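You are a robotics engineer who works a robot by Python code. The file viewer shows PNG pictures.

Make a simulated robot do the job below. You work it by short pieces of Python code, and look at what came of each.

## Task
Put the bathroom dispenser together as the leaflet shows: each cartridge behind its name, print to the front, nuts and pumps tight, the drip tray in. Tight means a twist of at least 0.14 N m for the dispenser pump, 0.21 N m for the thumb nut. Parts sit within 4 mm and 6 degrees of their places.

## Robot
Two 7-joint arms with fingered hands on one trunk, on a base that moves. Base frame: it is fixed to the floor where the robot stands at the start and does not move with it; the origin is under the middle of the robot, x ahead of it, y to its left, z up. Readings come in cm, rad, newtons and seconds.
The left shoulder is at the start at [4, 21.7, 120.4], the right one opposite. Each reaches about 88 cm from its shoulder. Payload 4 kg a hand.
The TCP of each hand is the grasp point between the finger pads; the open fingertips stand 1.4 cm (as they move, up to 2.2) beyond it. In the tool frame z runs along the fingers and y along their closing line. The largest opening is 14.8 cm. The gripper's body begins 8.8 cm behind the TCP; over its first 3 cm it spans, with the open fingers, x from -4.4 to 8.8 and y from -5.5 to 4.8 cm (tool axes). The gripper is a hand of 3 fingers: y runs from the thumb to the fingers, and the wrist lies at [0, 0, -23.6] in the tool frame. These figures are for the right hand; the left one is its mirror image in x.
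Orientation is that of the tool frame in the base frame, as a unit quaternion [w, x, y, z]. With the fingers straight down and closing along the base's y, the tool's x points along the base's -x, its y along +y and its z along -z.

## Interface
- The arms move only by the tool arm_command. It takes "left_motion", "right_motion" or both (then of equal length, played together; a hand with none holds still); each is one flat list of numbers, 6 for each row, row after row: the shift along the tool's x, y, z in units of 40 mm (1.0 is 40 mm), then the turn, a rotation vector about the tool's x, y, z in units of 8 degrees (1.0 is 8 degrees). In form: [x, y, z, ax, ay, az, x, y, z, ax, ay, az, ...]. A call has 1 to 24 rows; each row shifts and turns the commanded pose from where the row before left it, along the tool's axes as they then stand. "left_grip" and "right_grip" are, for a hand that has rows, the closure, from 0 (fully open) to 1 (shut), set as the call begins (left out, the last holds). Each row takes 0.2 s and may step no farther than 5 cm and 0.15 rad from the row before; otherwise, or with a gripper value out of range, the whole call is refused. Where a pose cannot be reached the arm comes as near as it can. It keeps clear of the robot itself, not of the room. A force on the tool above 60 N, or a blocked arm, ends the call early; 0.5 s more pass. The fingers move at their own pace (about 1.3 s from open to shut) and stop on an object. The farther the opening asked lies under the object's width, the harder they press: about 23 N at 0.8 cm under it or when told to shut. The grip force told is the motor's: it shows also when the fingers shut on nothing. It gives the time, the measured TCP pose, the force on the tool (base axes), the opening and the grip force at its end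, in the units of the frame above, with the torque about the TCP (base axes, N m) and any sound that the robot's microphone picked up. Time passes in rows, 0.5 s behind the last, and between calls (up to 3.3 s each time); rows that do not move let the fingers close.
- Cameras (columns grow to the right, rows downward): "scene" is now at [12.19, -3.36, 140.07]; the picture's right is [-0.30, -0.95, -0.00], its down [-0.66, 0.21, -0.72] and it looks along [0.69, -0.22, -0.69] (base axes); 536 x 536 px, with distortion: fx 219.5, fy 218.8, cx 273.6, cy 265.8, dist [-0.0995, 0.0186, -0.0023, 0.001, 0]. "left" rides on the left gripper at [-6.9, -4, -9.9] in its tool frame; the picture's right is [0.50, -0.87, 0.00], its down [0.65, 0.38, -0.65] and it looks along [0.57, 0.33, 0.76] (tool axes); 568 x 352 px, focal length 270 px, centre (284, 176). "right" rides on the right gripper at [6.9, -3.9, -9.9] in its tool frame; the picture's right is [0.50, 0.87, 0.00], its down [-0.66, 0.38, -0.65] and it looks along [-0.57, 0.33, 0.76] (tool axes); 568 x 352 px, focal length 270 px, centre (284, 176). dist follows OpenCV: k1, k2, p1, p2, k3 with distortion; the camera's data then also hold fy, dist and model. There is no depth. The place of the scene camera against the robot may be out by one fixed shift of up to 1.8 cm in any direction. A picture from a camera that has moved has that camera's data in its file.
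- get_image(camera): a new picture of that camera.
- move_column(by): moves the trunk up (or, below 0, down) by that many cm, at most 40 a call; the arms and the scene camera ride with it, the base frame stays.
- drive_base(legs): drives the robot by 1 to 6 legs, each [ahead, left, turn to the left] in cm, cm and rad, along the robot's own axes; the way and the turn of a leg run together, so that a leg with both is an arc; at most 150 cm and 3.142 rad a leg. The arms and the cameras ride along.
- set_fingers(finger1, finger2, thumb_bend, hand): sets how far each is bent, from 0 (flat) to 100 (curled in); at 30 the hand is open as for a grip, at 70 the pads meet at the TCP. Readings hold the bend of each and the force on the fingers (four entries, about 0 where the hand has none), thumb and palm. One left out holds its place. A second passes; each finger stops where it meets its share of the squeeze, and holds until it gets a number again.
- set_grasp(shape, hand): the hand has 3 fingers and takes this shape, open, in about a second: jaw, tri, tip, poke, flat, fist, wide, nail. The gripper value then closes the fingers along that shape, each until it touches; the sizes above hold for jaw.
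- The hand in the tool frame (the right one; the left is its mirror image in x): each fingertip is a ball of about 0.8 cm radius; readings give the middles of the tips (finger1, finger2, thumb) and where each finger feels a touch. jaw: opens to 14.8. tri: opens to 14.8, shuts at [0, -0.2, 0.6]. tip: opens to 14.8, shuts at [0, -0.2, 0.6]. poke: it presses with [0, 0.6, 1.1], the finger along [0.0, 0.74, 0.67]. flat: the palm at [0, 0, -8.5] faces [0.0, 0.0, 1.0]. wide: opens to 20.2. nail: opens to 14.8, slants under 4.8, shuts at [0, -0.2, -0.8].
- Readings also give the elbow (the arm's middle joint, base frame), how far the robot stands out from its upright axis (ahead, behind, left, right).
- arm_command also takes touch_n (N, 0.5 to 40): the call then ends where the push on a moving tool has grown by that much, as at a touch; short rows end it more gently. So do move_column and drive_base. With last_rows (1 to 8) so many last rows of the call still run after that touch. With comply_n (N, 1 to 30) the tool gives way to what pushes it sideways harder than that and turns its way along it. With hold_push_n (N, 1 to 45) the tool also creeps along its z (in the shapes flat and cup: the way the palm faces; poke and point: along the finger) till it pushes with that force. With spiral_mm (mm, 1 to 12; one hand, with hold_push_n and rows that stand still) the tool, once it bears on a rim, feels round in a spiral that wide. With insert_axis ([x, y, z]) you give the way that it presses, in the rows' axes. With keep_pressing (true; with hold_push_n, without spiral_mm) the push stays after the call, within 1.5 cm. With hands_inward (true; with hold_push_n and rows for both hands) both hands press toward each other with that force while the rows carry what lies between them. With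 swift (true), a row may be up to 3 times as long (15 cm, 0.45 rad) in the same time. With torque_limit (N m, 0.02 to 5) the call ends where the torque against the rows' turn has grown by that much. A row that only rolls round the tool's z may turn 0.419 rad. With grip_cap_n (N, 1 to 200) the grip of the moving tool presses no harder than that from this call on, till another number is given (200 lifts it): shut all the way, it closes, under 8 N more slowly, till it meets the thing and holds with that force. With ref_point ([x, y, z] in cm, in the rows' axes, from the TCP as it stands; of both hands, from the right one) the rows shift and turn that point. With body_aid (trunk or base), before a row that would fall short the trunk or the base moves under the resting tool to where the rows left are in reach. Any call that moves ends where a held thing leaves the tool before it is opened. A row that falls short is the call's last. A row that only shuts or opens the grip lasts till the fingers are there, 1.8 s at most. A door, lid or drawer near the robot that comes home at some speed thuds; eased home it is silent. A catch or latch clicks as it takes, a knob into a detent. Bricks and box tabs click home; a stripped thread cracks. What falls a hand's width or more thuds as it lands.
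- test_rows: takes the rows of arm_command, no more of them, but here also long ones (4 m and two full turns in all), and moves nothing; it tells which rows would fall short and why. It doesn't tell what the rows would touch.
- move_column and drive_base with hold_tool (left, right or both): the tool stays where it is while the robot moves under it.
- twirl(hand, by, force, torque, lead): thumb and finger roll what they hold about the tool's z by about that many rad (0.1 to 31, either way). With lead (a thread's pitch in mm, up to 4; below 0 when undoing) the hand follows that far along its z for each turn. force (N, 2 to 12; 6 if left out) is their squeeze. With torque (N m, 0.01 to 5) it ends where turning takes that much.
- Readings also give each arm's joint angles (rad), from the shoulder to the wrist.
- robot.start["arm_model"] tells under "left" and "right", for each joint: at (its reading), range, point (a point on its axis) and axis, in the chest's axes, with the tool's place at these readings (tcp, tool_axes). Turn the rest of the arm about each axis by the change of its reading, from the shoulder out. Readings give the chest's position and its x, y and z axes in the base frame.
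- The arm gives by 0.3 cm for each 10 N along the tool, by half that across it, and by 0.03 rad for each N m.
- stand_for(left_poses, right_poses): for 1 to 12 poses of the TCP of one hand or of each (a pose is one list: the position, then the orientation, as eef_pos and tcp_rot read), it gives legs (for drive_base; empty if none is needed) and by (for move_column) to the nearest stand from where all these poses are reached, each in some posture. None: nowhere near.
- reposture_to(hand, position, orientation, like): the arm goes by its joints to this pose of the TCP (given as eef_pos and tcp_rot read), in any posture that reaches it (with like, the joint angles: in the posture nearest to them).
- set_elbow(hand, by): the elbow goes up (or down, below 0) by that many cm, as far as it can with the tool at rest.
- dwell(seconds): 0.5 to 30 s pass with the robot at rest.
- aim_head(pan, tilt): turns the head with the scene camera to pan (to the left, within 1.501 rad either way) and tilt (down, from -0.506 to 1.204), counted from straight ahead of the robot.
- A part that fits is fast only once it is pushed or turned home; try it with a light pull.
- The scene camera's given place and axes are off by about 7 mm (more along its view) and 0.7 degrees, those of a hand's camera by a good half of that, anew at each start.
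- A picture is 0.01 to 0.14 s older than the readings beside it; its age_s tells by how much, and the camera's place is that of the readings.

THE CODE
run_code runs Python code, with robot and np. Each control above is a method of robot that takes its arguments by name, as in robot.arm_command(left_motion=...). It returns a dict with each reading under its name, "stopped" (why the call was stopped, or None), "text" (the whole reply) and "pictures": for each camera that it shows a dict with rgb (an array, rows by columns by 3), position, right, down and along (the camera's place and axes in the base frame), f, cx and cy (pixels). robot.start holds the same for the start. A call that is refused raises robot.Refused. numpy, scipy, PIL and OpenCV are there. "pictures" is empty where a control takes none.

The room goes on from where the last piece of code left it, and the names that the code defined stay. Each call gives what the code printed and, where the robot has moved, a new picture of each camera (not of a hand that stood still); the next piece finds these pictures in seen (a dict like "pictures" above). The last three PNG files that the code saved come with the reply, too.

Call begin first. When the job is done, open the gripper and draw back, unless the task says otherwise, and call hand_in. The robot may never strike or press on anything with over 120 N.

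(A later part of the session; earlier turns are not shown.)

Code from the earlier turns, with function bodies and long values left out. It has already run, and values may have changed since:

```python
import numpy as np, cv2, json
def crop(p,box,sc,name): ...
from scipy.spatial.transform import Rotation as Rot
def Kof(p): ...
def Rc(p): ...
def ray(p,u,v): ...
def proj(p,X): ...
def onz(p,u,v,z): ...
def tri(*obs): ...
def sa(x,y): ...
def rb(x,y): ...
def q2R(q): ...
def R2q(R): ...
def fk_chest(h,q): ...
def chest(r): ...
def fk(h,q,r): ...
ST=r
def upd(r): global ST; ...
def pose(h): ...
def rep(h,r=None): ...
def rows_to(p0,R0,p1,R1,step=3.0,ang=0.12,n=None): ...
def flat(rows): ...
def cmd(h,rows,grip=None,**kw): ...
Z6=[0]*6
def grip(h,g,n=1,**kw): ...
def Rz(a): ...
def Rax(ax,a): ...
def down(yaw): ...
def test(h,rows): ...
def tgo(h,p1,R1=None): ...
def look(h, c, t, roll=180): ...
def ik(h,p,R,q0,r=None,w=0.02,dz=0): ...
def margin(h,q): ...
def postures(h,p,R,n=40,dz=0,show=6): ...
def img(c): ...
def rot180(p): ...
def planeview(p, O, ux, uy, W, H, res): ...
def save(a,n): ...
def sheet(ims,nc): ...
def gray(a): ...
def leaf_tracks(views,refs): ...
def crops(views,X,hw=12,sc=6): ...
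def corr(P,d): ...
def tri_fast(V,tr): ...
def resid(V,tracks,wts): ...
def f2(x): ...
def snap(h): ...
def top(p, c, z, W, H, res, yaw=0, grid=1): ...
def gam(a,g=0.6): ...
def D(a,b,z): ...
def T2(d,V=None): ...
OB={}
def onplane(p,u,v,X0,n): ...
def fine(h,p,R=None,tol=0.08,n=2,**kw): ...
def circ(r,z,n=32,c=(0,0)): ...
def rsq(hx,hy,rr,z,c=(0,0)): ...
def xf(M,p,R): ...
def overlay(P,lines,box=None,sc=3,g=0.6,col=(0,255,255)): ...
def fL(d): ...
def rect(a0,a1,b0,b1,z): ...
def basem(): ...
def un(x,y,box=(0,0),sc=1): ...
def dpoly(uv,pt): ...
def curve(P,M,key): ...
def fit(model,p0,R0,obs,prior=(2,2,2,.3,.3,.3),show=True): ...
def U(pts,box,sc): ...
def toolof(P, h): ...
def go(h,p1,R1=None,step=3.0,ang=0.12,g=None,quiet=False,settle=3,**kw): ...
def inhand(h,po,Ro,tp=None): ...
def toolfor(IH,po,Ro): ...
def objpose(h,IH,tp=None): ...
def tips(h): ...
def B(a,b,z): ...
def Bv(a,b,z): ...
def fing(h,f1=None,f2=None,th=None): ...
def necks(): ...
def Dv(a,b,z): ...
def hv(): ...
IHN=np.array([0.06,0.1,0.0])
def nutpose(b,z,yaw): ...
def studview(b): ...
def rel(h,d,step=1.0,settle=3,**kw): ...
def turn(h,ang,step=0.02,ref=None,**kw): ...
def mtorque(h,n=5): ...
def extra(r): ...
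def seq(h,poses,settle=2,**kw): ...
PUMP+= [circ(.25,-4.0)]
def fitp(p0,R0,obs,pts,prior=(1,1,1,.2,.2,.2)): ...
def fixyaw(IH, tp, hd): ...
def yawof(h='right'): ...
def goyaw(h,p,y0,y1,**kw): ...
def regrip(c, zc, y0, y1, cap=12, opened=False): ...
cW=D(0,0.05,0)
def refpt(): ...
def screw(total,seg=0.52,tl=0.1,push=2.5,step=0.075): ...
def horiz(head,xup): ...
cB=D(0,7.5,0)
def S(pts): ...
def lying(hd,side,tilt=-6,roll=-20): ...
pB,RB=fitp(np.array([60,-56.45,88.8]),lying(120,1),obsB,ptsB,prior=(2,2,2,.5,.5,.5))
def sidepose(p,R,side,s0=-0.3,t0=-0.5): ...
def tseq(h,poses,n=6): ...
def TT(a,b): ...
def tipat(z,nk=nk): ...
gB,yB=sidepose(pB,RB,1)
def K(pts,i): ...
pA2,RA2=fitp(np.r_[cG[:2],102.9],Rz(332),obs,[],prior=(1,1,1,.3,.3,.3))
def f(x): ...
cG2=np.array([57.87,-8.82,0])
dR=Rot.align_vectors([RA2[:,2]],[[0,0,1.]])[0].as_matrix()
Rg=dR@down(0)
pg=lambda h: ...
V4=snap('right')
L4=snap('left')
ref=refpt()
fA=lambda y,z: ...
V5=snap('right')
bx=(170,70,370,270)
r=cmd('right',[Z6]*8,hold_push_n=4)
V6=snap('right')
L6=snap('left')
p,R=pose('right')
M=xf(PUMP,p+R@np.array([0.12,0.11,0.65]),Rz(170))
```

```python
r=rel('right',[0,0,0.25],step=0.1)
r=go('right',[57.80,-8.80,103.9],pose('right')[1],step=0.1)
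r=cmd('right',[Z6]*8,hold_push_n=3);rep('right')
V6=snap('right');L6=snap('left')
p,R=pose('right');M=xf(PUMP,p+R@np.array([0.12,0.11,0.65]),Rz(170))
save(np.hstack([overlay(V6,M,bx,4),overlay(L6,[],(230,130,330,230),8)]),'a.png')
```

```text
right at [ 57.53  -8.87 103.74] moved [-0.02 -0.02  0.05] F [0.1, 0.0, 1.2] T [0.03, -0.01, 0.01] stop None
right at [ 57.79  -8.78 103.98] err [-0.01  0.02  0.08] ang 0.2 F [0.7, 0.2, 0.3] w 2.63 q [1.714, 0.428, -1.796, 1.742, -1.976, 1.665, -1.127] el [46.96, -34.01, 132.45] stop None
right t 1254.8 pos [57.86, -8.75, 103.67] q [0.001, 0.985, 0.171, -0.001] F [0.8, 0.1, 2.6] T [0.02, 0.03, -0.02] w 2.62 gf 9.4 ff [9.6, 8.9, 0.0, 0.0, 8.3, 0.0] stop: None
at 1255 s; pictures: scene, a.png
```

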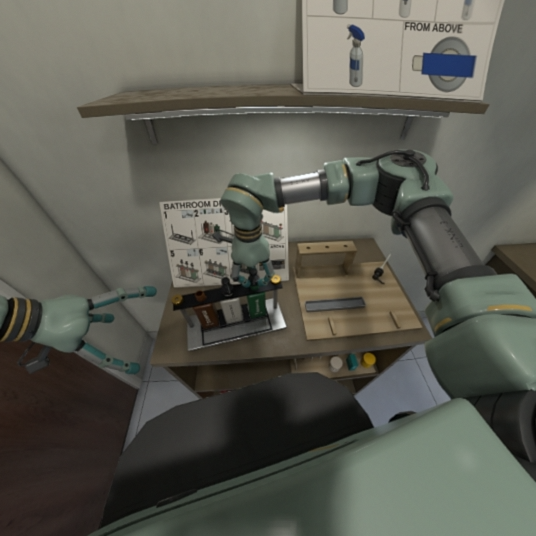

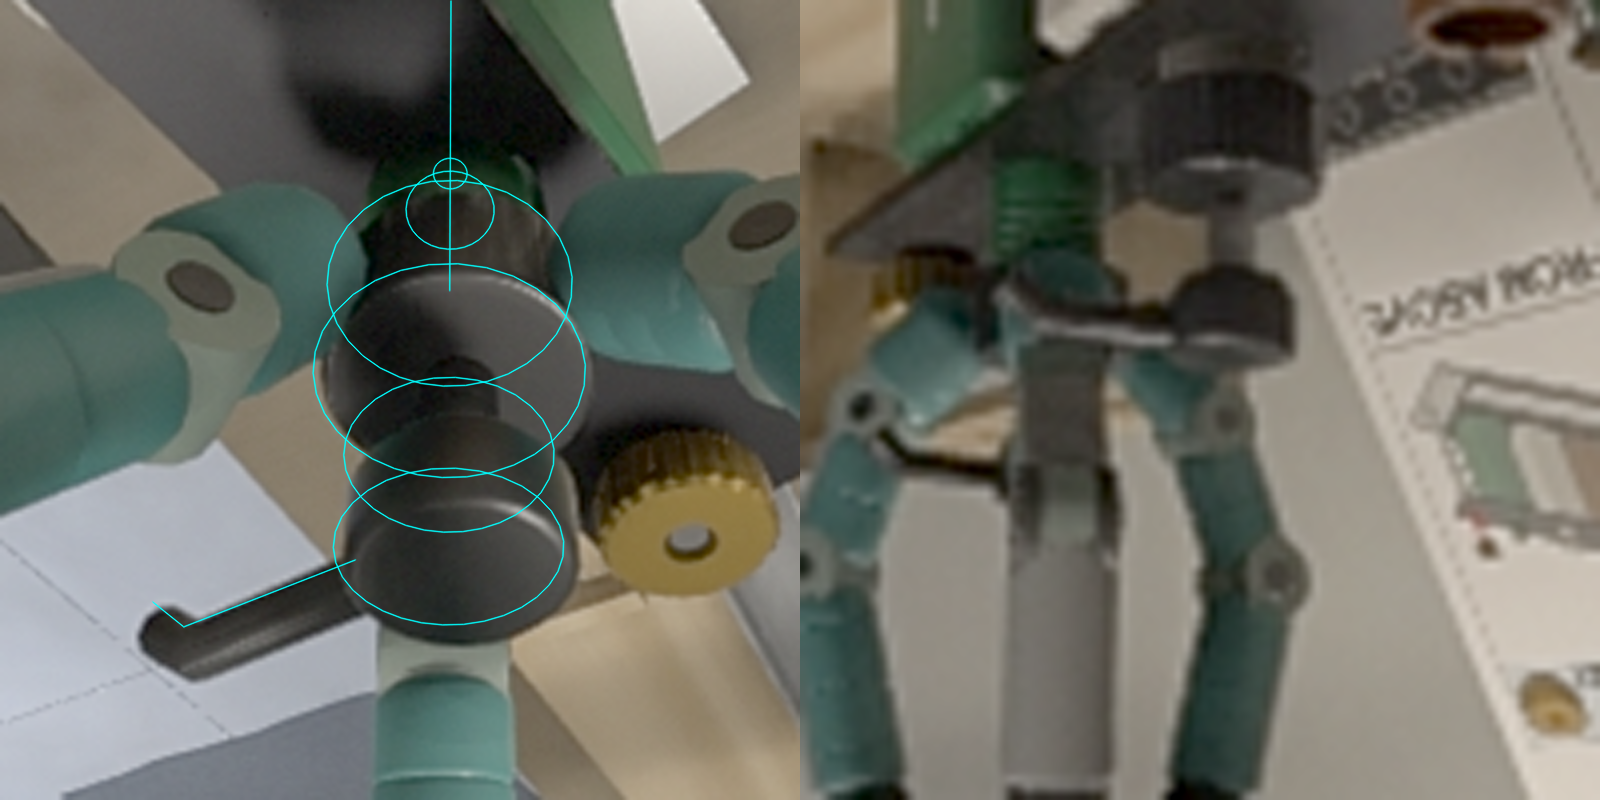

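```python
def slide(d,n=8,push=3,hold=4):
    R=pose('right')[1];row=list(R.T@np.array([d[0],d[1],0])/n/4)+[0,0,0];row[2]=0
    r=cmd('right',[row]*n+[Z6]*hold,hold_push_n=push);print(pose('right')[0],r['right_force'],r['right_ft_torque'],r['stopped']);return r
for i in range(3):
    slide([-0.08,0.0],4,2.5,3)
    if pose('right')[0][2]<103.4:break
V6=snap('right');L6=snap('left')
p,R=pose('right');M=xf(PUMP,p+R@np.array([0.12,0.11,0.65]),Rz(170))
save(np.hstack([overlay(V6,M,bx,4),overlay(L6,[],(230,130,330,230),8)]),'a.png')
```

```text
[ 57.88  -8.76 103.83] [-0.8, 0.5, 2.0] [0.03, 0.04, 0.01] None
[ 57.89  -8.73 103.79] [0.5, -0.9, 2.5] [0.01, 0.05, 0.02] None
[ 57.72  -8.61 103.07] [1.3, -0.3, -0.1] [0.02, -0.04, -0.01] None
at 1260 s; pictures: scene, right, a.png
```

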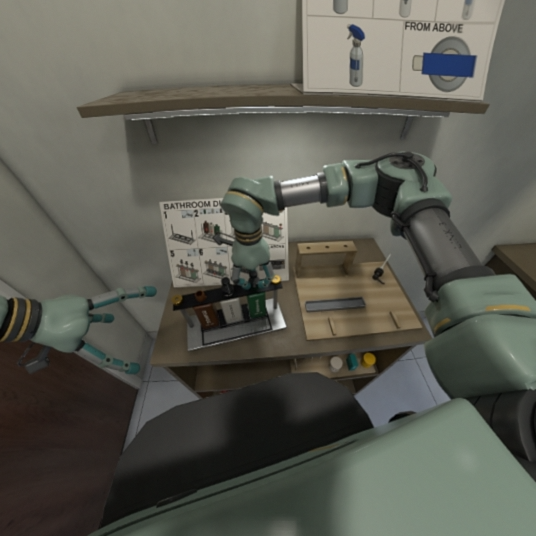

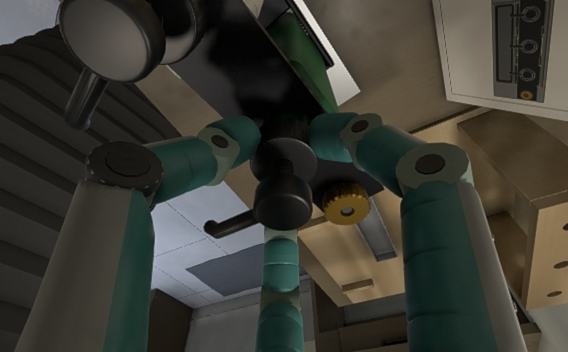

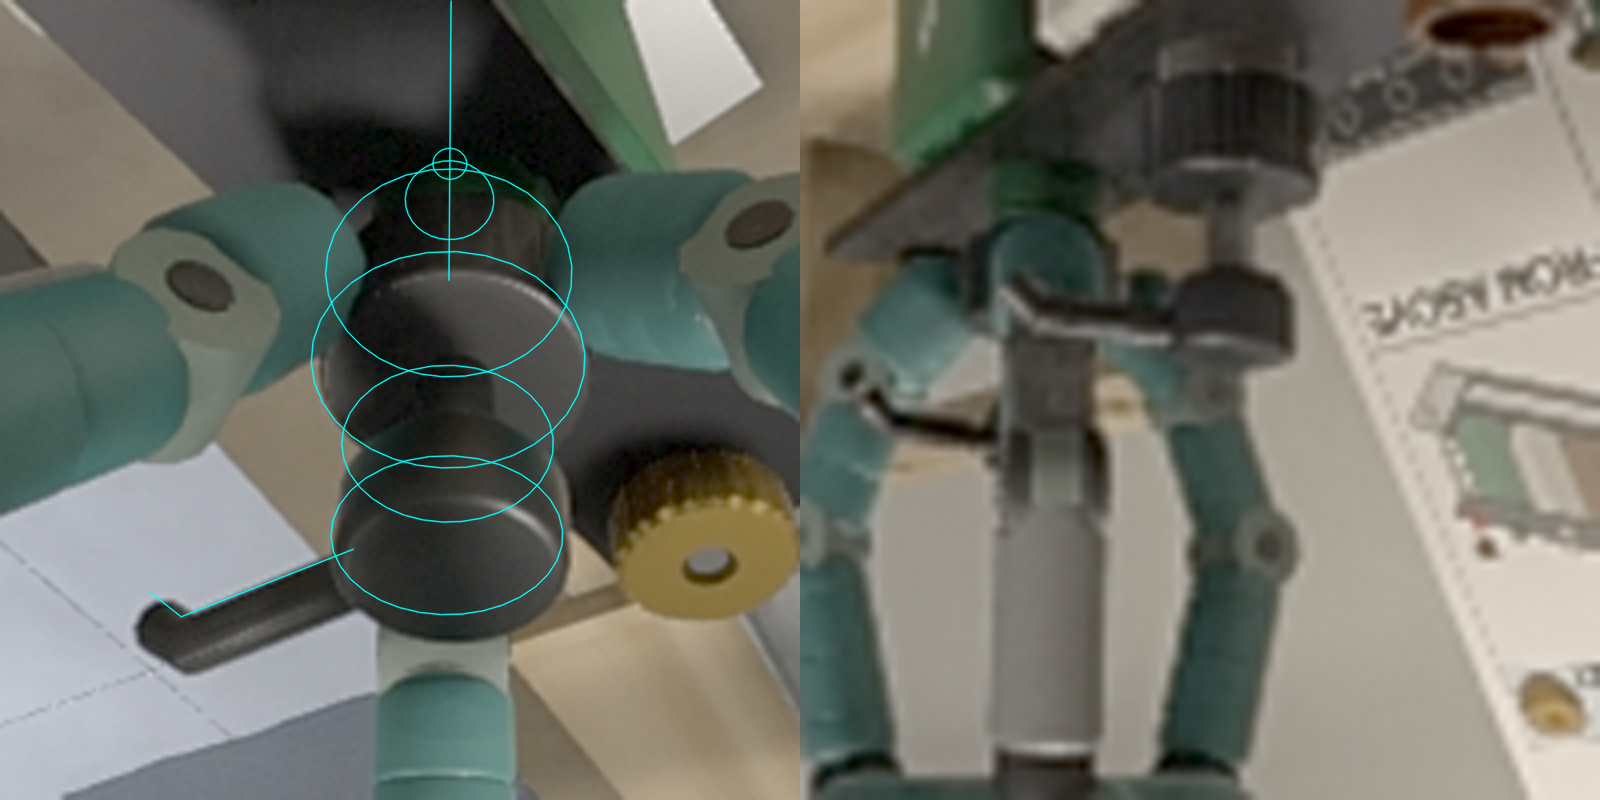

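```python
grip('right',1.0,n=2,grip_cap_n=12)
r=cmd('right',[Z6]*6,hold_push_n=4);rep('right');y_start=yawof();print(y_start)
cG3=pose('right')[0]+pose('right')[1]@np.array([0.12,0.13,0]);print(cG3)
dA1,r=screw(np.radians(232),tl=0.09)
V7=snap('right')
```

```text
right t 1262.7 pos [57.68, -8.65, 102.92] q [0.001, 0.985, 0.171, -0.001] F [0.4, -0.5, 3.6] T [0.0, -0.01, 0.02] w 2.61 gf 12.0 ff [12.6, 11.2, 0.1, 0.1, 10.4, 0.0] stop: None
-160.30264728971778
[ 57.84  -8.73 102.92]
ref [0.11 0.3  0.  ]
turned 0.518 T [0.02, -0.02, 0.07] F [-0.1, -0.7, 1.4] ff [12.6, 10.1, 0.0, 0.0, 9.5, 0.0] z 102.91 stop None
turned 0.517 T [0.07, 0.0, 0.03] F [0.4, -0.8, 3.5] ff [13.2, 10.4, 0.1, 0.0, 10.7, 0.0] z 102.89 stop None
turned 0.521 T [0.0, 0.01, 0.04] F [-0.4, -0.5, 2.8] ff [12.9, 10.2, 0.0, 0.0, 10.1, 0.0] z 102.84 stop None
turned 0.514 T [0.01, -0.04, -0.01] F [-1.0, 1.6, 2.5] ff [13.5, 11.8, 0.0, 0.0, 10.2, 0.1] z 103.04 stop None
turned 0.528 T [0.03, 0.03, 0.02] F [-0.6, 0.8, 2.8] ff [13.5, 11.7, 0.0, 0.0, 9.8, 0.1] z 102.77 stop None
turned 0.521 T [-0.01, 0.01, 0.02] F [-1.3, 0.7, 2.7] ff [12.8, 10.6, 0.0, 0.1, 9.2, 0.0] z 102.75 stop None
turned 0.520 T [0.02, 0.0, 0.01] F [0.4, 2.4, 0.9] ff [13.5, 10.9, 0.0, 0.0, 8.8, 0.1] z 102.82 stop None
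turned 0.409 T [0.03, 0.0, 0.03] F [0.5, 2.3, 1.5] ff [13.7, 11.0, 0.0, 0.0, 8.8, 0.1] z 102.75 stop None
total turned 232.0 deg yaw -32.2686842787477
at 1279 s; pictures: scene, right
```

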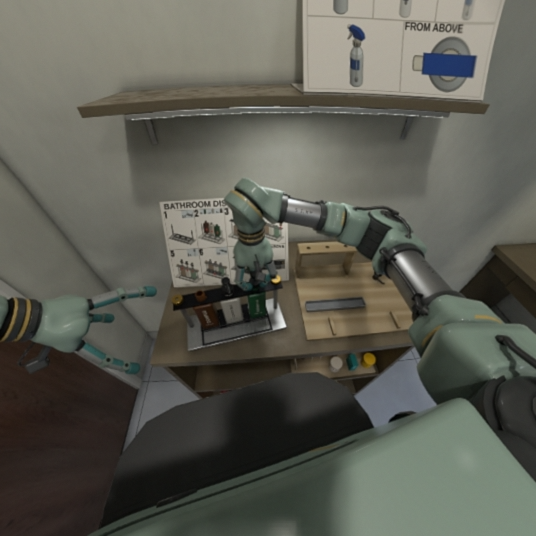

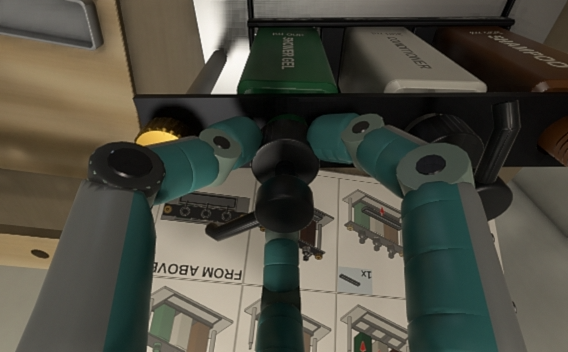

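```python
cG3=np.array([57.85,-8.78,0])
regrip(cG3,102.1,-32,208)
dA2,r=screw(np.radians(240),tl=0.09)
```

```text
right at [ 57.66  -9.23 108.76] moved [-0.02  0.09  6.07] F [0.3, -0.4, -0.6] T [-0.02, -0.02, 0.0] stop None
right at [ 57.61  -8.72 102.85] err [-0.14 -0.    0.05] ang 0.4 F [-0.1, -0.1, 0.6] w 4.66 q [1.71, 0.433, -1.824, 1.758, -1.965, 1.611, -1.244] el [46.89, -34.18, 132.32] stop None
tips r [2.26 2.11 1.89] z [0.58 0.52 0.5 ] ff [10.3, 9.2, 0.0, 0.0, 8.9, 0.0] w 2.76 F [0.2, 0.5, -0.3]
ref [0.15 0.3  0.  ]
turned 0.517 T [-0.04, -0.02, 0.05] F [-0.2, -0.9, 2.3] ff [11.8, 9.7, 0.0, 0.0, 9.2, 0.0] z 102.66 stop None
turned 0.527 T [0.02, 0.0, 0.01] F [0.0, -0.6, 3.9] ff [12.3, 10.9, 0.0, 0.1, 9.4, 0.0] z 102.62 stop None
turned 0.518 T [-0.04, 0.05, 0.06] F [-0.5, -0.2, 4.1] ff [12.9, 11.1, 0.0, 0.0, 9.2, 0.0] z 102.55 stop None
turned 0.520 T [0.02, 0.03, 0.03] F [-1.7, -0.2, 2.5] ff [12.5, 11.4, 0.0, 0.0, 9.2, 0.0] z 102.62 stop None
turned 0.520 T [0.03, 0.03, 0.04] F [0.1, 1.0, 2.5] ff [12.9, 11.3, 0.0, 0.1, 9.2, 0.1] z 102.59 stop None
turned 0.524 T [0.01, 0.04, 0.01] F [-1.4, 1.5, 1.4] ff [12.7, 11.0, 0.0, 0.1, 8.8, 0.0] z 102.53 stop None
turned 0.511 T [0.03, 0.01, 0.02] F [-0.2, 1.4, 1.1] ff [12.2, 11.1, 0.0, 0.0, 8.9, 0.0] z 102.63 stop None
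turned 0.526 T [0.03, 0.02, -0.01] F [-0.1, 2.7, 2.9] ff [12.8, 11.2, 0.0, 0.1, 8.8, 0.0] z 102.43 stop None
total turned 238.5 deg yaw -30.380312459574885
at 1315 s; pictures: scene, right
```

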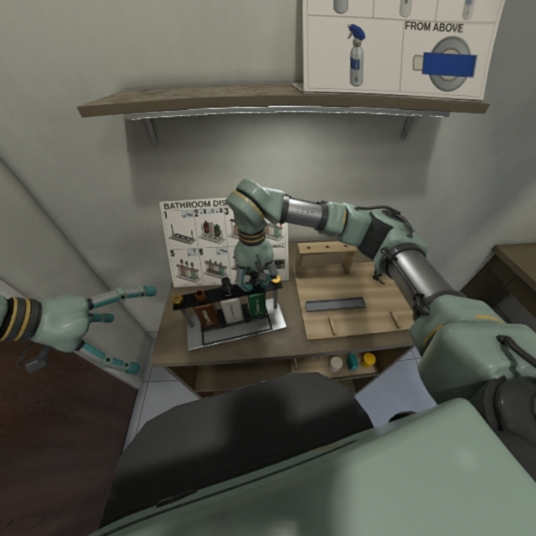

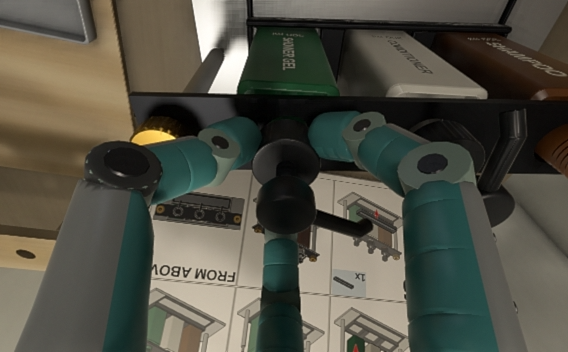

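```python
regrip(cG3,101.9,-30,210)
dA3,r=screw(np.radians(250),tl=0.09)
print(np.degrees(dA1+dA2+dA3))
T1=mtorque('right',4)
```

```text
right at [ 57.88  -9.25 108.51] moved [0.02 0.04 6.15] F [0.8, 0.1, 0.1] T [-0.04, 0.02, -0.01] stop None
right at [ 57.92  -8.93 102.5 ] err [ 0.17 -0.21 -0.1 ] ang 0.3 F [-1.6, 0.0, -0.7] w 4.58 q [1.714, 0.428, -1.834, 1.744, -1.955, 1.609, -1.292] el [47.28, -34.15, 132.11] stop None
tips r [2.08 2.11 2.06] z [0.52 0.62 0.55] ff [11.1, 10.2, 0.1, 0.0, 10.5, 0.0] w 2.68 F [0.5, 0.3, -1.4]
ref [0.04 0.12 0.  ]
turned 0.518 T [0.03, 0.03, 0.03] F [-0.4, -0.7, 2.5] ff [10.7, 11.2, 0.0, 0.0, 11.3, 0.1] z 102.38 stop None
turned 0.524 T [0.02, -0.02, 0.04] F [-0.1, 0.5, -0.6] ff [10.8, 10.4, 0.0, 0.0, 11.5, 0.1] z 102.39 stop None
turned 0.520 T [0.01, 0.02, 0.02] F [-1.0, -0.9, 2.4] ff [11.5, 11.2, 0.0, 0.1, 11.1, 0.1] z 102.36 stop None
turned 0.520 T [-0.02, 0.04, 0.01] F [-2.9, -0.3, 1.0] ff [11.3, 11.1, 0.0, 0.0, 10.6, 0.0] z 102.32 stop None
turned 0.522 T [-0.01, 0.02, -0.02] F [-2.0, 1.3, 1.3] ff [11.3, 11.7, 0.0, 0.0, 10.4, 0.1] z 102.28 stop None
turned 0.517 T [0.0, 0.04, 0.03] F [-2.4, 2.0, 3.0] ff [11.9, 11.5, 0.0, 0.1, 10.2, 0.0] z 102.25 stop None
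turned 0.523 T [0.05, 0.05, 0.05] F [-2.6, 3.0, 3.5] ff [12.0, 10.7, 0.2, 0.0, 10.5, 0.0] z 102.27 stop None
turned 0.519 T [0.02, 0.01, 0.1] F [0.8, 2.0, 4.1] ff [11.4, 10.0, 0.0, 0.0, 11.6, 0.0] z 102.13 stop None
turned 0.197 T [-0.01, 0.0, 0.2] F [1.3, 1.7, 3.1] ff [11.8, 11.3, 0.0, 0.0, 12.4, 0.0] z 102.12 stop None
total turned 249.8 deg yaw -39.5156540718704
720.2563166131996
mean T [0.002, 0.003, 0.19] F [0.68 1.39 2.87]
at 1353 s; pictures: scene, right
```

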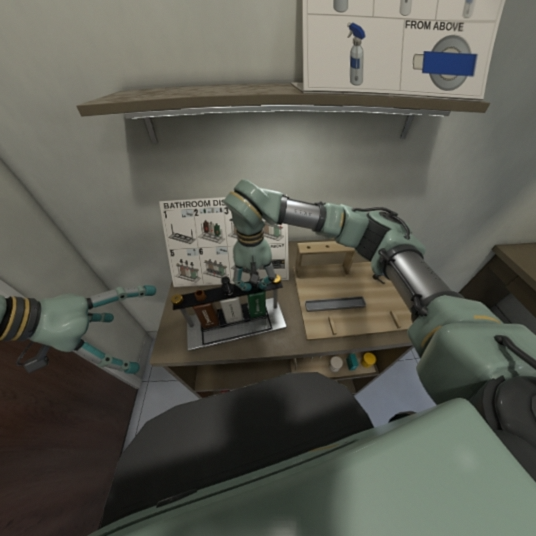

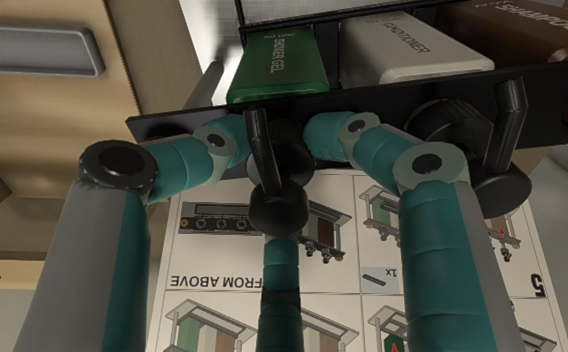

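```python
grip('right',1.0,n=3,grip_cap_n=18);tips('right')
T1=mtorque('right',4)
if T1[2]<0.21:
    r=turn('right',0.04,0.01,ref=refpt(),torque_limit=0.06)
    T1=mtorque('right',4);print(yawof())
```

```text
tips r [2.13 2.11 2.02] z [0.42 0.54 0.53] ff [15.4, 16.6, 0.1, 0.0, 17.8, 0.1] w 2.81 F [0.9, 1.2, 3.3]
mean T [0.03, -0.0, 0.208] F [-0.46  1.71  2.52]
turned 0.036 T [0.02, 0.0, 0.18] F [-2.0, 1.6, 1.5] ff [15.9, 15.3, 0.0, 0.0, 18.5, 0.1] z 102.07 stop None
mean T [0.002, 0.005, 0.202] F [-1.52  2.17  1.24]
-41.83632457948339
at 1359 s; pictures: scene
```

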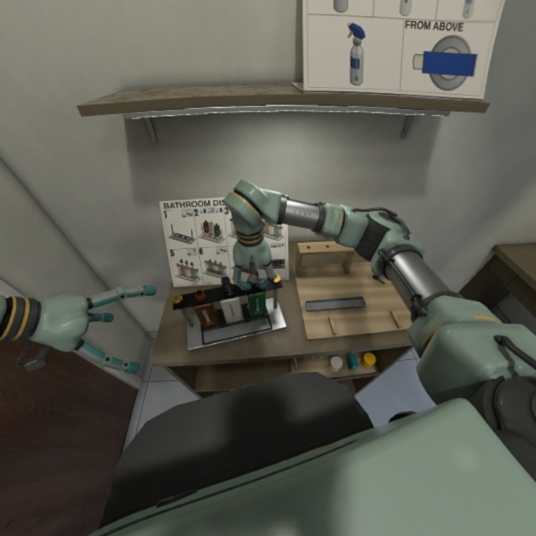

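```python
grip('right',0.69,grip_cap_n=20)
T0=mtorque('right',3)
rel('right',[0,0,109-pose('right')[0][2]],step=1.0,settle=0,touch_n=4)
r=go('right',D(-1,-4,110),down(-31.6));PR=snap('right')
M=xf(PUMP,np.r_[cG3[:2],101.7],Rz(178.4))+xf(PUMP,np.r_[cW[:2]+[0.1,0],101.7],Rz(178.4))
bx=(160,0,400,180)
save(np.vstack([overlay(PR,M,bx,5),overlay(PR,[],bx,5)]),'a.png')
```

```text
mean T [0.02, -0.017, 0.003] F [-0.16  0.14  0.05]
right at [ 57.8   -9.   108.99] moved [-0.17  0.02  6.9 ] F [0.6, 0.5, 0.3] T [0.02, 0.0, 0.01] stop None
right at [ 57.1   -5.45 110.04] err [ 0.18 -0.02  0.04] ang 0.2 F [-0.3, 0.2, 1.0] w 4.53 q [1.501, 0.342, -1.283, 1.716, -2.459, 2.325, 2.625] el [48.03, -31.1, 126.5] stop None
at 1366 s; pictures: scene, right, a.png
```

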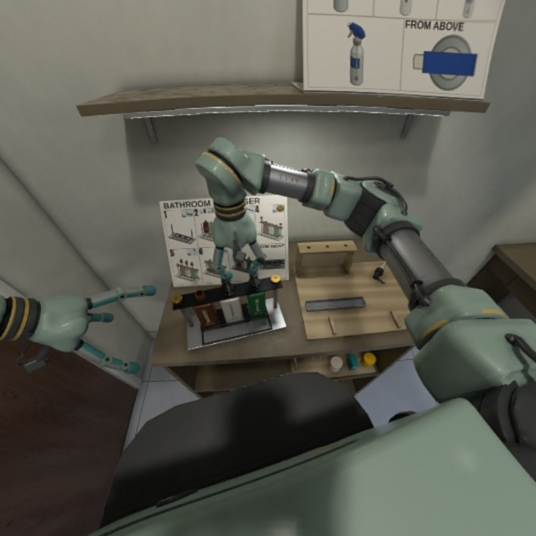

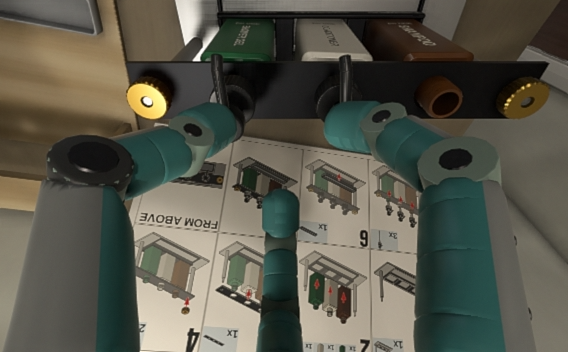

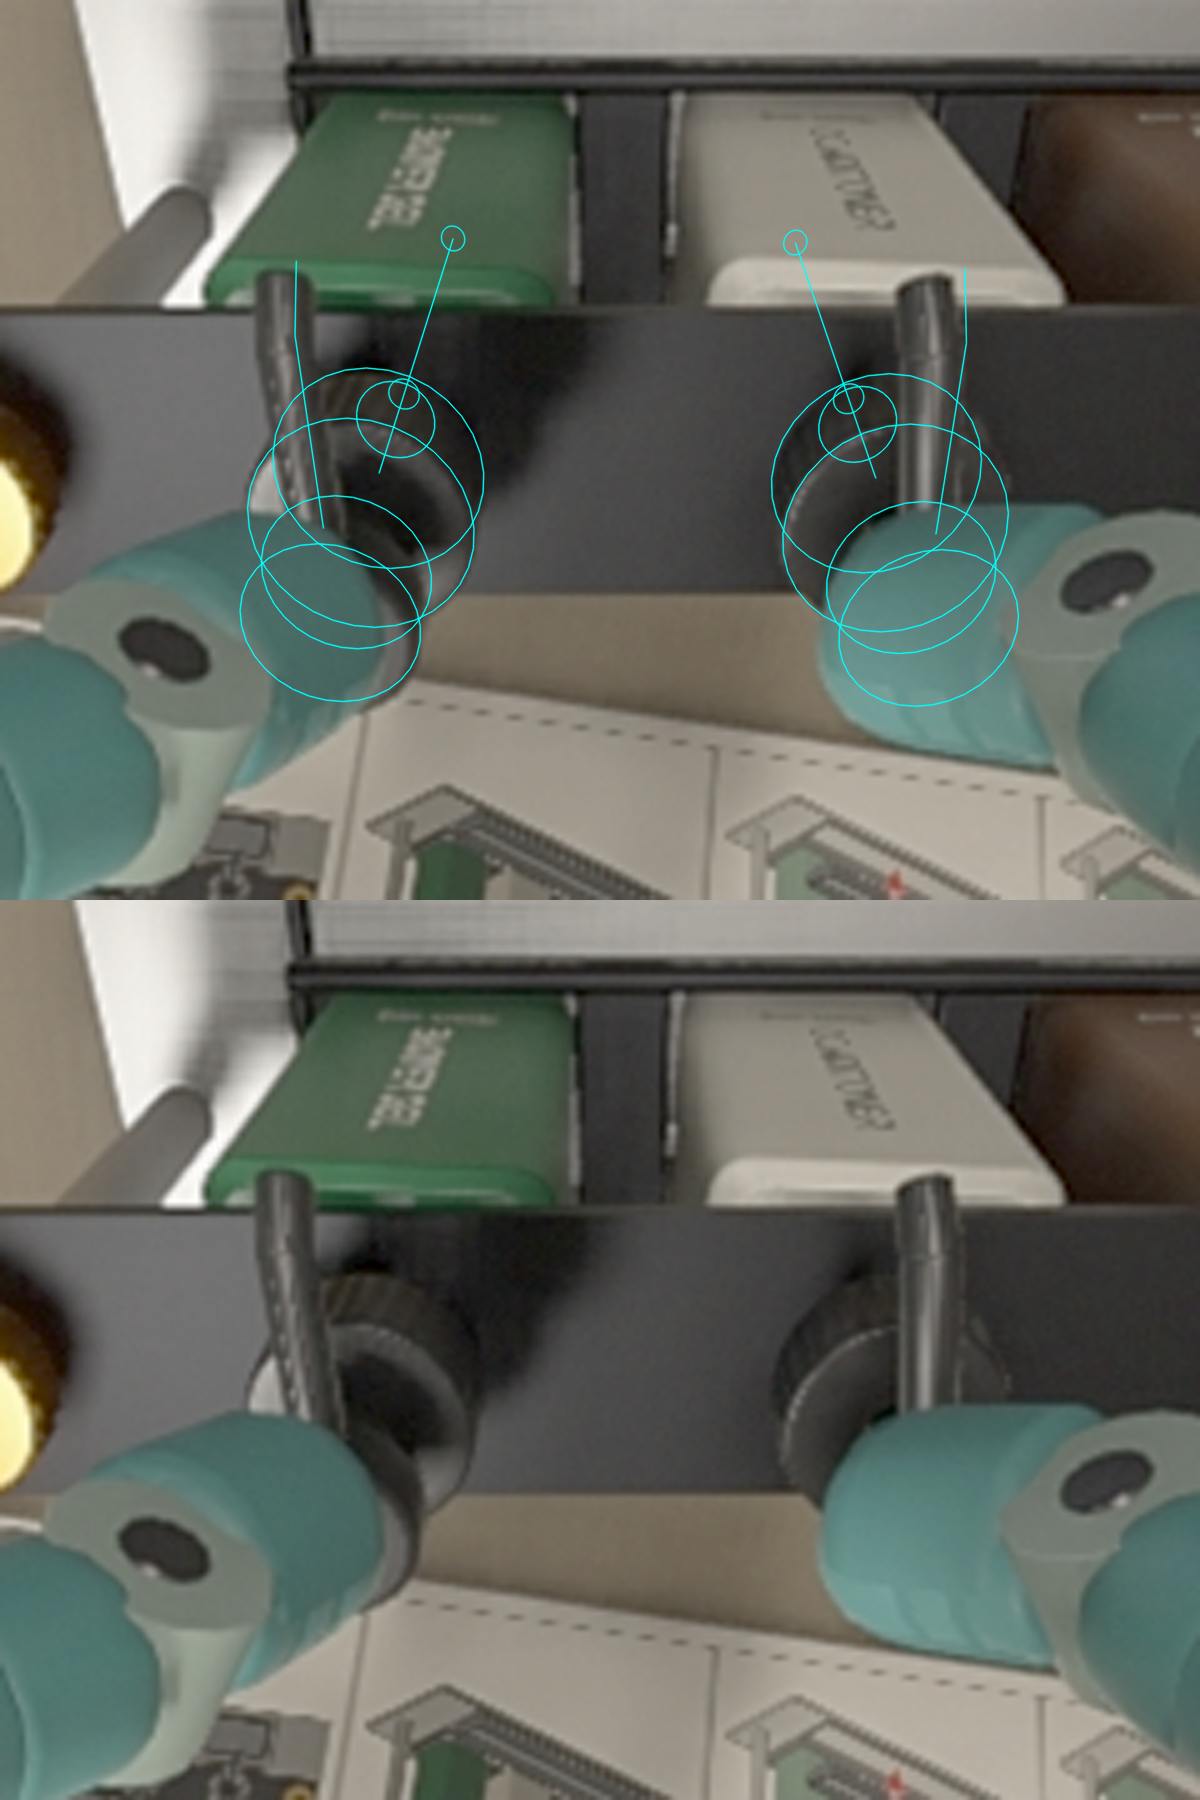

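```python
import copy
def fakebase(dx):
    r=dict(ST);r['chest position']=list(np.array(ST['chest position'])+[dx,0,0]);return r
rb=fakebase(-9)
print('grasp postures');QB=postures('right',np.r_[gB[:2],100],down(yB),n=60,show=10)
def path(q,poses,r,n=8):
    p,R=fk('right',q,r)[:2]
    for p1,R1 in poses:
        rv=Rot.from_matrix(R.T@R1).as_rotvec()
        for k in range(1,n+1):
            qq=ik('right',p+(np.array(p1)-p)*k/n,R@Rot.from_rotvec(rv*k/n).as_matrix(),q,r=r)
            if qq is None: print('  fail',k,q);return q
            q=qq
        p,R=np.array(p1,float),R1;print('  ',q,'el',fk('right',q,r)[2][3])
    return q
q=ik('right',[44,-44,108],down(yB),[1.2,1.0,-1.3,1.6,1.9,-1.8,-0.3],r=rb);print(q,fk('right',q,rb)[2][3])
q=path(q,[([44,-44,108],down(-158)),([52,-26,118],horiz(22,True)),(np.r_[cB[:2],120],horiz(22,True)),(np.r_[cB[:2],105],horiz(22,True))],rb)
```

```text
grasp postures
[ 1.1   0.98 -0.78  1.    1.9  -2.17  0.07] m 0.69 elbow [ 33.35 -50.47 120.02]
[ 1.29  0.24  1.2   1.   -0.31 -2.21 -0.92] m 0.64 elbow [ 46.56 -32.57 119.39]
[1.29 0.23 1.21 1.   1.26 2.2  0.65] m 0.64 elbow [ 46.61 -32.52 119.53]
[ 1.31  0.23  1.26  1.01 -0.4  -2.16 -0.97] m 0.63 elbow [ 46.82 -32.29 120.09]
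[ 1.05  0.95 -0.64  1.    1.86 -2.25  0.1 ] m 0.61 elbow [ 33.67 -49.9  118.86]
[1.5  0.2  1.63 1.   1.03 1.82 0.8 ] m 0.60 elbow [ 47.88 -31.59 125.58]
[1.45 0.2  1.53 1.   1.09 1.91 0.76] m 0.60 elbow [ 47.74 -31.58 124.04]
[ 1.47  0.2   1.57  1.01 -0.89 -1.87 -1.18] m 0.60 elbow [ 47.82 -31.54 124.73]
[ 1.23  0.26  1.08  1.01 -0.09 -2.33 -0.8 ] m 0.53 elbow [ 45.83 -33.34 117.77]
[ 1.81  1.   -2.25  1.    2.38 -1.48 -0.24] m 0.32 elbow [ 34.18 -50.8  131.35]
[ 1.53  1.24 -1.41  1.75  2.3  -2.09  0.66] [ 18.46 -54.8  128.12]
   [ 1.72  1.24 -1.66  1.75  2.28 -1.97  2.34] el [ 18.28 -54.82 130.16]
  fail 7 [ 1.39  1.5  -1.53  2.35  0.7  -0.63  2.78]
at 1366 s; pictures: none, as the robot has not moved
```

```python
def jpath(q0,q1,r,n=16):
    P=[];T=[]
    for t in np.linspace(0,1,n+1):
        o=fk('right',q0+(q1-q0)*t,r);P.append(o[0]);T.append(o[0]-12.85*o[1][:,0])
    P=np.array(P);T=np.array(T);a,b=P[0],P[-1];u=(b-a)/np.linalg.norm(b-a)
    s=np.clip((P-a)@u,0,np.linalg.norm(b-a));dev=np.linalg.norm(P-a-np.outer(s,u),axis=1).max()
    return dev,P,T
for pe,hd in (([52,-14,122],10),([54,-8,122],22),([50,-26,120],0)):
  for nm,qe in (('N',[0.6,0.1,-0.8,2.1,0.06,-1.25,2.5]),('Nhi',[1.4,0.3,-1.7,2.1,0.2,-1.7,-2.4]),('P',[1.2,0.3,-1.5,2.1,2.37,1.6,-0.5])):
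    q1=ik('right',pe,horiz(hd,True),qe,r=rb)
    if q1 is None: print(pe,nm,'none');continue
    for sn,qs in (('cur',[1.3,1.1,-1.1,1.8,-2.45,2.27,0.6]),('flip',[1.53,1.24,-1.41,1.75,2.3,-2.09,0.66])):
        best=None
        for y in range(-180,300,30):
            qs2=list(qs);qs2[6]=(0.6-np.radians(y-45)) if sn=='cur' else 0.66-np.radians(y+57.7)
            if abs(qs2[6])>2.9: continue
            q0=ik('right',[46,-36,110],down(y),qs2,r=rb)
            if q0 is None: continue
            dev,P,T=jpath(q0,q1,rb)
            if best is None or abs(q0[6]-q1[6])<best[0]: best=(abs(q0[6]-q1[6]),y,dev,P,T,q0)
        _,y,dev,P,T,q0=best
        print(pe,hd,nm,sn,'yaw',y,'dev %.1f'%dev,'P min',P.min(0).round(0),'max',P.max(0).round(0),'tubez %.0f'%T[:,2].min(),'q1',q1)
```

```text
[52, -14, 122] N none
[52, -14, 122] Nhi none
[52, -14, 122] P none
[54, -8, 122] 22 N cur yaw -60 dev 19.2 P min [ 43. -36. 109.] max [ 55.   1. 139.] tubez 108 q1 [ 0.58  0.38 -0.53  2.43  0.49 -1.42  2.53]
[54, -8, 122] 22 N flip yaw -150 dev 10.8 P min [ 46. -36. 107.] max [ 56.  -6. 122.] tubez 101 q1 [ 0.58  0.38 -0.53  2.43  0.49 -1.42  2.53]
[54, -8, 122] 22 Nhi cur yaw 240 dev 13.1 P min [ 45. -36. 109.] max [ 54.   1. 128.] tubez 104 q1 [ 1.53  0.76 -1.79  2.43  0.21 -1.54 -2.54]
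[54, -8, 122] 22 Nhi flip yaw 120 dev 10.1 P min [ 46. -36. 109.] max [ 59.  -8. 122.] tubez 102 q1 [ 1.53  0.76 -1.79  2.43  0.21 -1.54 -2.54]
[54, -8, 122] 22 P cur yaw 120 dev 36.6 P min [ 21. -36. 110.] max [ 55.  -8. 148.] tubez 109 q1 [ 1.28  0.77 -1.47  2.43  2.52  1.48 -0.52]
[54, -8, 122] 22 P flip yaw 30 dev 11.5 P min [ 44. -36. 109.] max [ 54.   0. 129.] tubez 109 q1 [ 1.28  0.77 -1.47  2.43  2.52  1.48 -0.52]
[50, -26, 120] N none
[50, -26, 120] Nhi none
[50, -26, 120] P none
at 1366 s; pictures: none, as the robot has not moved
```

```python
grip('right',0.55,grip_cap_n=20)
pB0=pB-[0,0,0.3]
tseq('right',[([52,-30,110],down(-30)),(np.r_[gB[:2],103],down(yB)),(np.r_[gB[:2],88.5],down(yB))])
r=seq('right',[([52,-30,110],down(-30)),(np.r_[gB[:2],104],down(yB))])
r=go('right',np.r_[gB[:2],93.5],down(yB),step=1.5,touch_n=4)
V4=snap('right')
M=xf(PUMP,pB0,RB)
save(overlay(V4,M,(130,20,430,260),4),'a.png')
```

```text
every row is in reach
right fingertips at the last pose, as now bent (base frame): [[60.2, -52.3, 87.9], [64.1, -58.3, 87.9], [56.9, -58.6, 87.9]]
right at [ 60.41 -56.28 103.85] err [-0.    0.2  -0.15] ang 0.2 F [-0.2, -0.7, -0.3] T [-0.02, -0.02, 0.0] q [1.419, 1.084, -1.306, 1.08, -2.372, 2.023, 1.887] stop None
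right at [ 60.42 -56.54  93.51] err [ 0.01 -0.06  0.01] ang 0.3 F [-0.4, -0.6, -0.8] w 6.49 q [1.178, 1.026, -1.223, 0.981, -2.286, 1.763, 1.955] el [32.47, -51.55, 120.86] stop None
at 1376 s; pictures: scene, right, a.png
```

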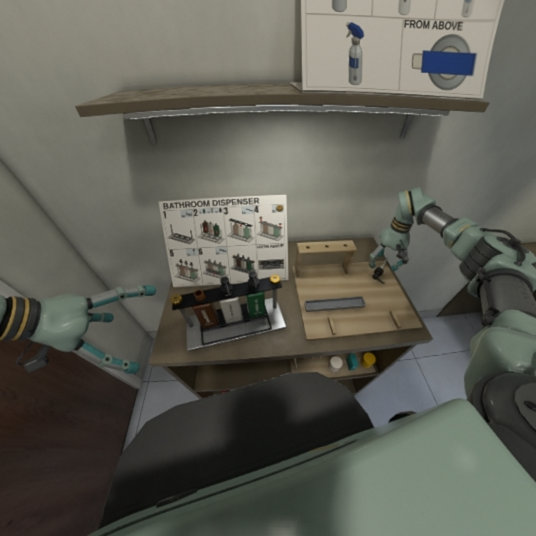

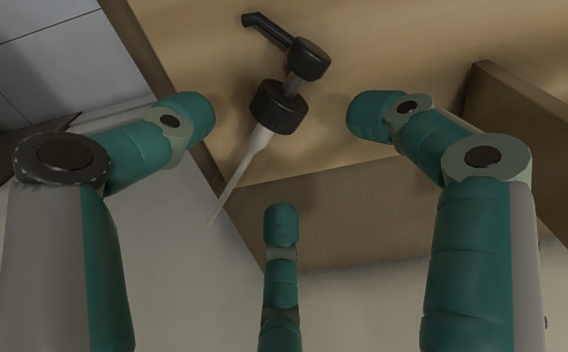

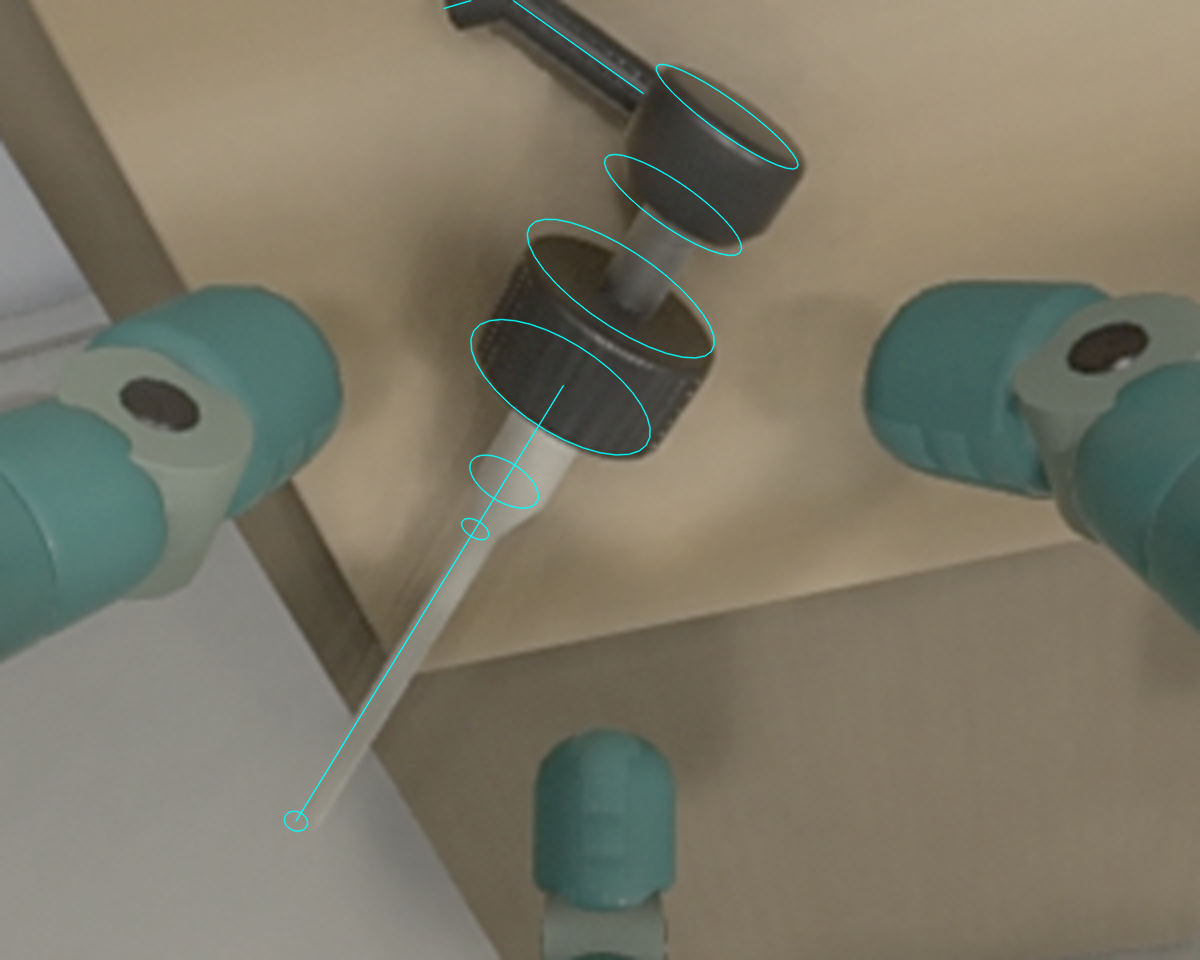

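```python
for uv in ((472,63),(486,60),(470,110)):
    print(onz(V4,*uv,87.2))
print({k:v for k,v in OB.items() if 'r' in k.lower()[:2] or k[0]=='h'})
p,R=pose('right');print('finger1 knuckle',p+R@np.array([0.866*7.0,0.5*7.0,-4.5]),'tip',p+R@np.array(ST['right_fingertips'][0]))
```

```text
[ 63.44 -45.4   87.2 ]
[ 63.63 -44.67  87.2 ]
[ 66.69 -45.68  87.2 ]
{'brown': array([ 45.92, -35.29, 102.12]), 'green': array([ 44.06, -43.54, 102.18]), 'h2': array([ 67.83, -36.39,  99.8 ]), 'h3': array([ 66.51, -42.75,  99.75]), 'railRb': array([ 44.29, -50.83,  88.43]), 'railRf': array([ 38.5 , -49.6 ,  88.54]), 'railLb': array([ 48.62, -30.36,  88.31]), 'railLf': array([ 42.6 , -28.61,  88.  ]), 'trayRB': array([ 52.16, -44.18,  88.61]), 'trayRF': array([ 48.67, -43.45,  88.46])}
finger1 knuckle [ 60.1  -49.55  98.01] tip [ 60.14 -52.39  92.94]
at 1376 s; pictures: none, as the robot has not moved
```

```python
gB2=gB+np.array([0.08,0.03,0])
r=go('right',np.r_[gB2[:2],89.6],down(yB),step=0.8,touch_n=2.5)
r=rel('right',[0,0,-1.2],step=0.15,touch_n=2.0)
zt=pose('right')[0][2];print('touch z',zt,ST['right_finger forces'])
r=go('right',np.r_[gB2[:2],89.25],down(yB),step=0.4)
V5=snap('right')
r=grip('right',1.0,n=1,grip_cap_n=4);tips('right')
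r=grip('right',1.0,n=4,grip_cap_n=4);tips('right');print(r.get('right_touch'),r['right_fingertips'])
V6=snap('right')
save(np.hstack([overlay(V5,[],(170,20,400,280),4),overlay(V6,[],(170,20,400,280),4)]),'a.png')
```

```text
right at [ 60.55 -56.47  89.75] err [ 0.06 -0.02  0.15] ang 0.3 F [0.2, 1.5, 0.4] w 6.49 q [1.107, 0.983, -1.201, 0.908, -2.262, 1.674, 1.967] el [33.18, -50.75, 118.86] stop None
right at [ 60.62 -56.49  88.5 ] moved [ 0.07 -0.02 -1.25] F [-0.1, 0.3, -0.1] T [0.0, 0.01, -0.02] stop None
touch z 88.5 [0.1, 0.0, 0.1, 0.0, 0.1, 0.0]
right at [ 60.41 -56.37  89.32] err [-0.08  0.08  0.07] ang 0.3 F [0.4, 0.5, 0.3] w 6.49 q [1.091, 0.988, -1.192, 0.923, -2.258, 1.655, 1.984] el [33.24, -50.78, 118.66] stop None
tips r [1.89 1.8  2.48] z [0.59 0.7  0.69] ff [1.4, 1.8, 0.0, 0.1, 1.9, 0.0] w 2.35 F [0.4, 0.8, 1.7]
tips r [1.73 1.7  2.42] z [0.58 0.55 0.6 ] ff [3.2, 4.1, 0.0, 0.1, 4.8, 0.0] w 2.51 F [0.4, 0.1, -0.7]
[[1.18, 0.77, 0.61], [-1.22, 0.52, 0.57], [0.03, -1.82, 0.68]] [[1.43, 0.97, 0.58], [-1.45, 0.89, 0.55], [0.02, -2.42, 0.6]]
at 1385 s; pictures: scene, right, a.png
```

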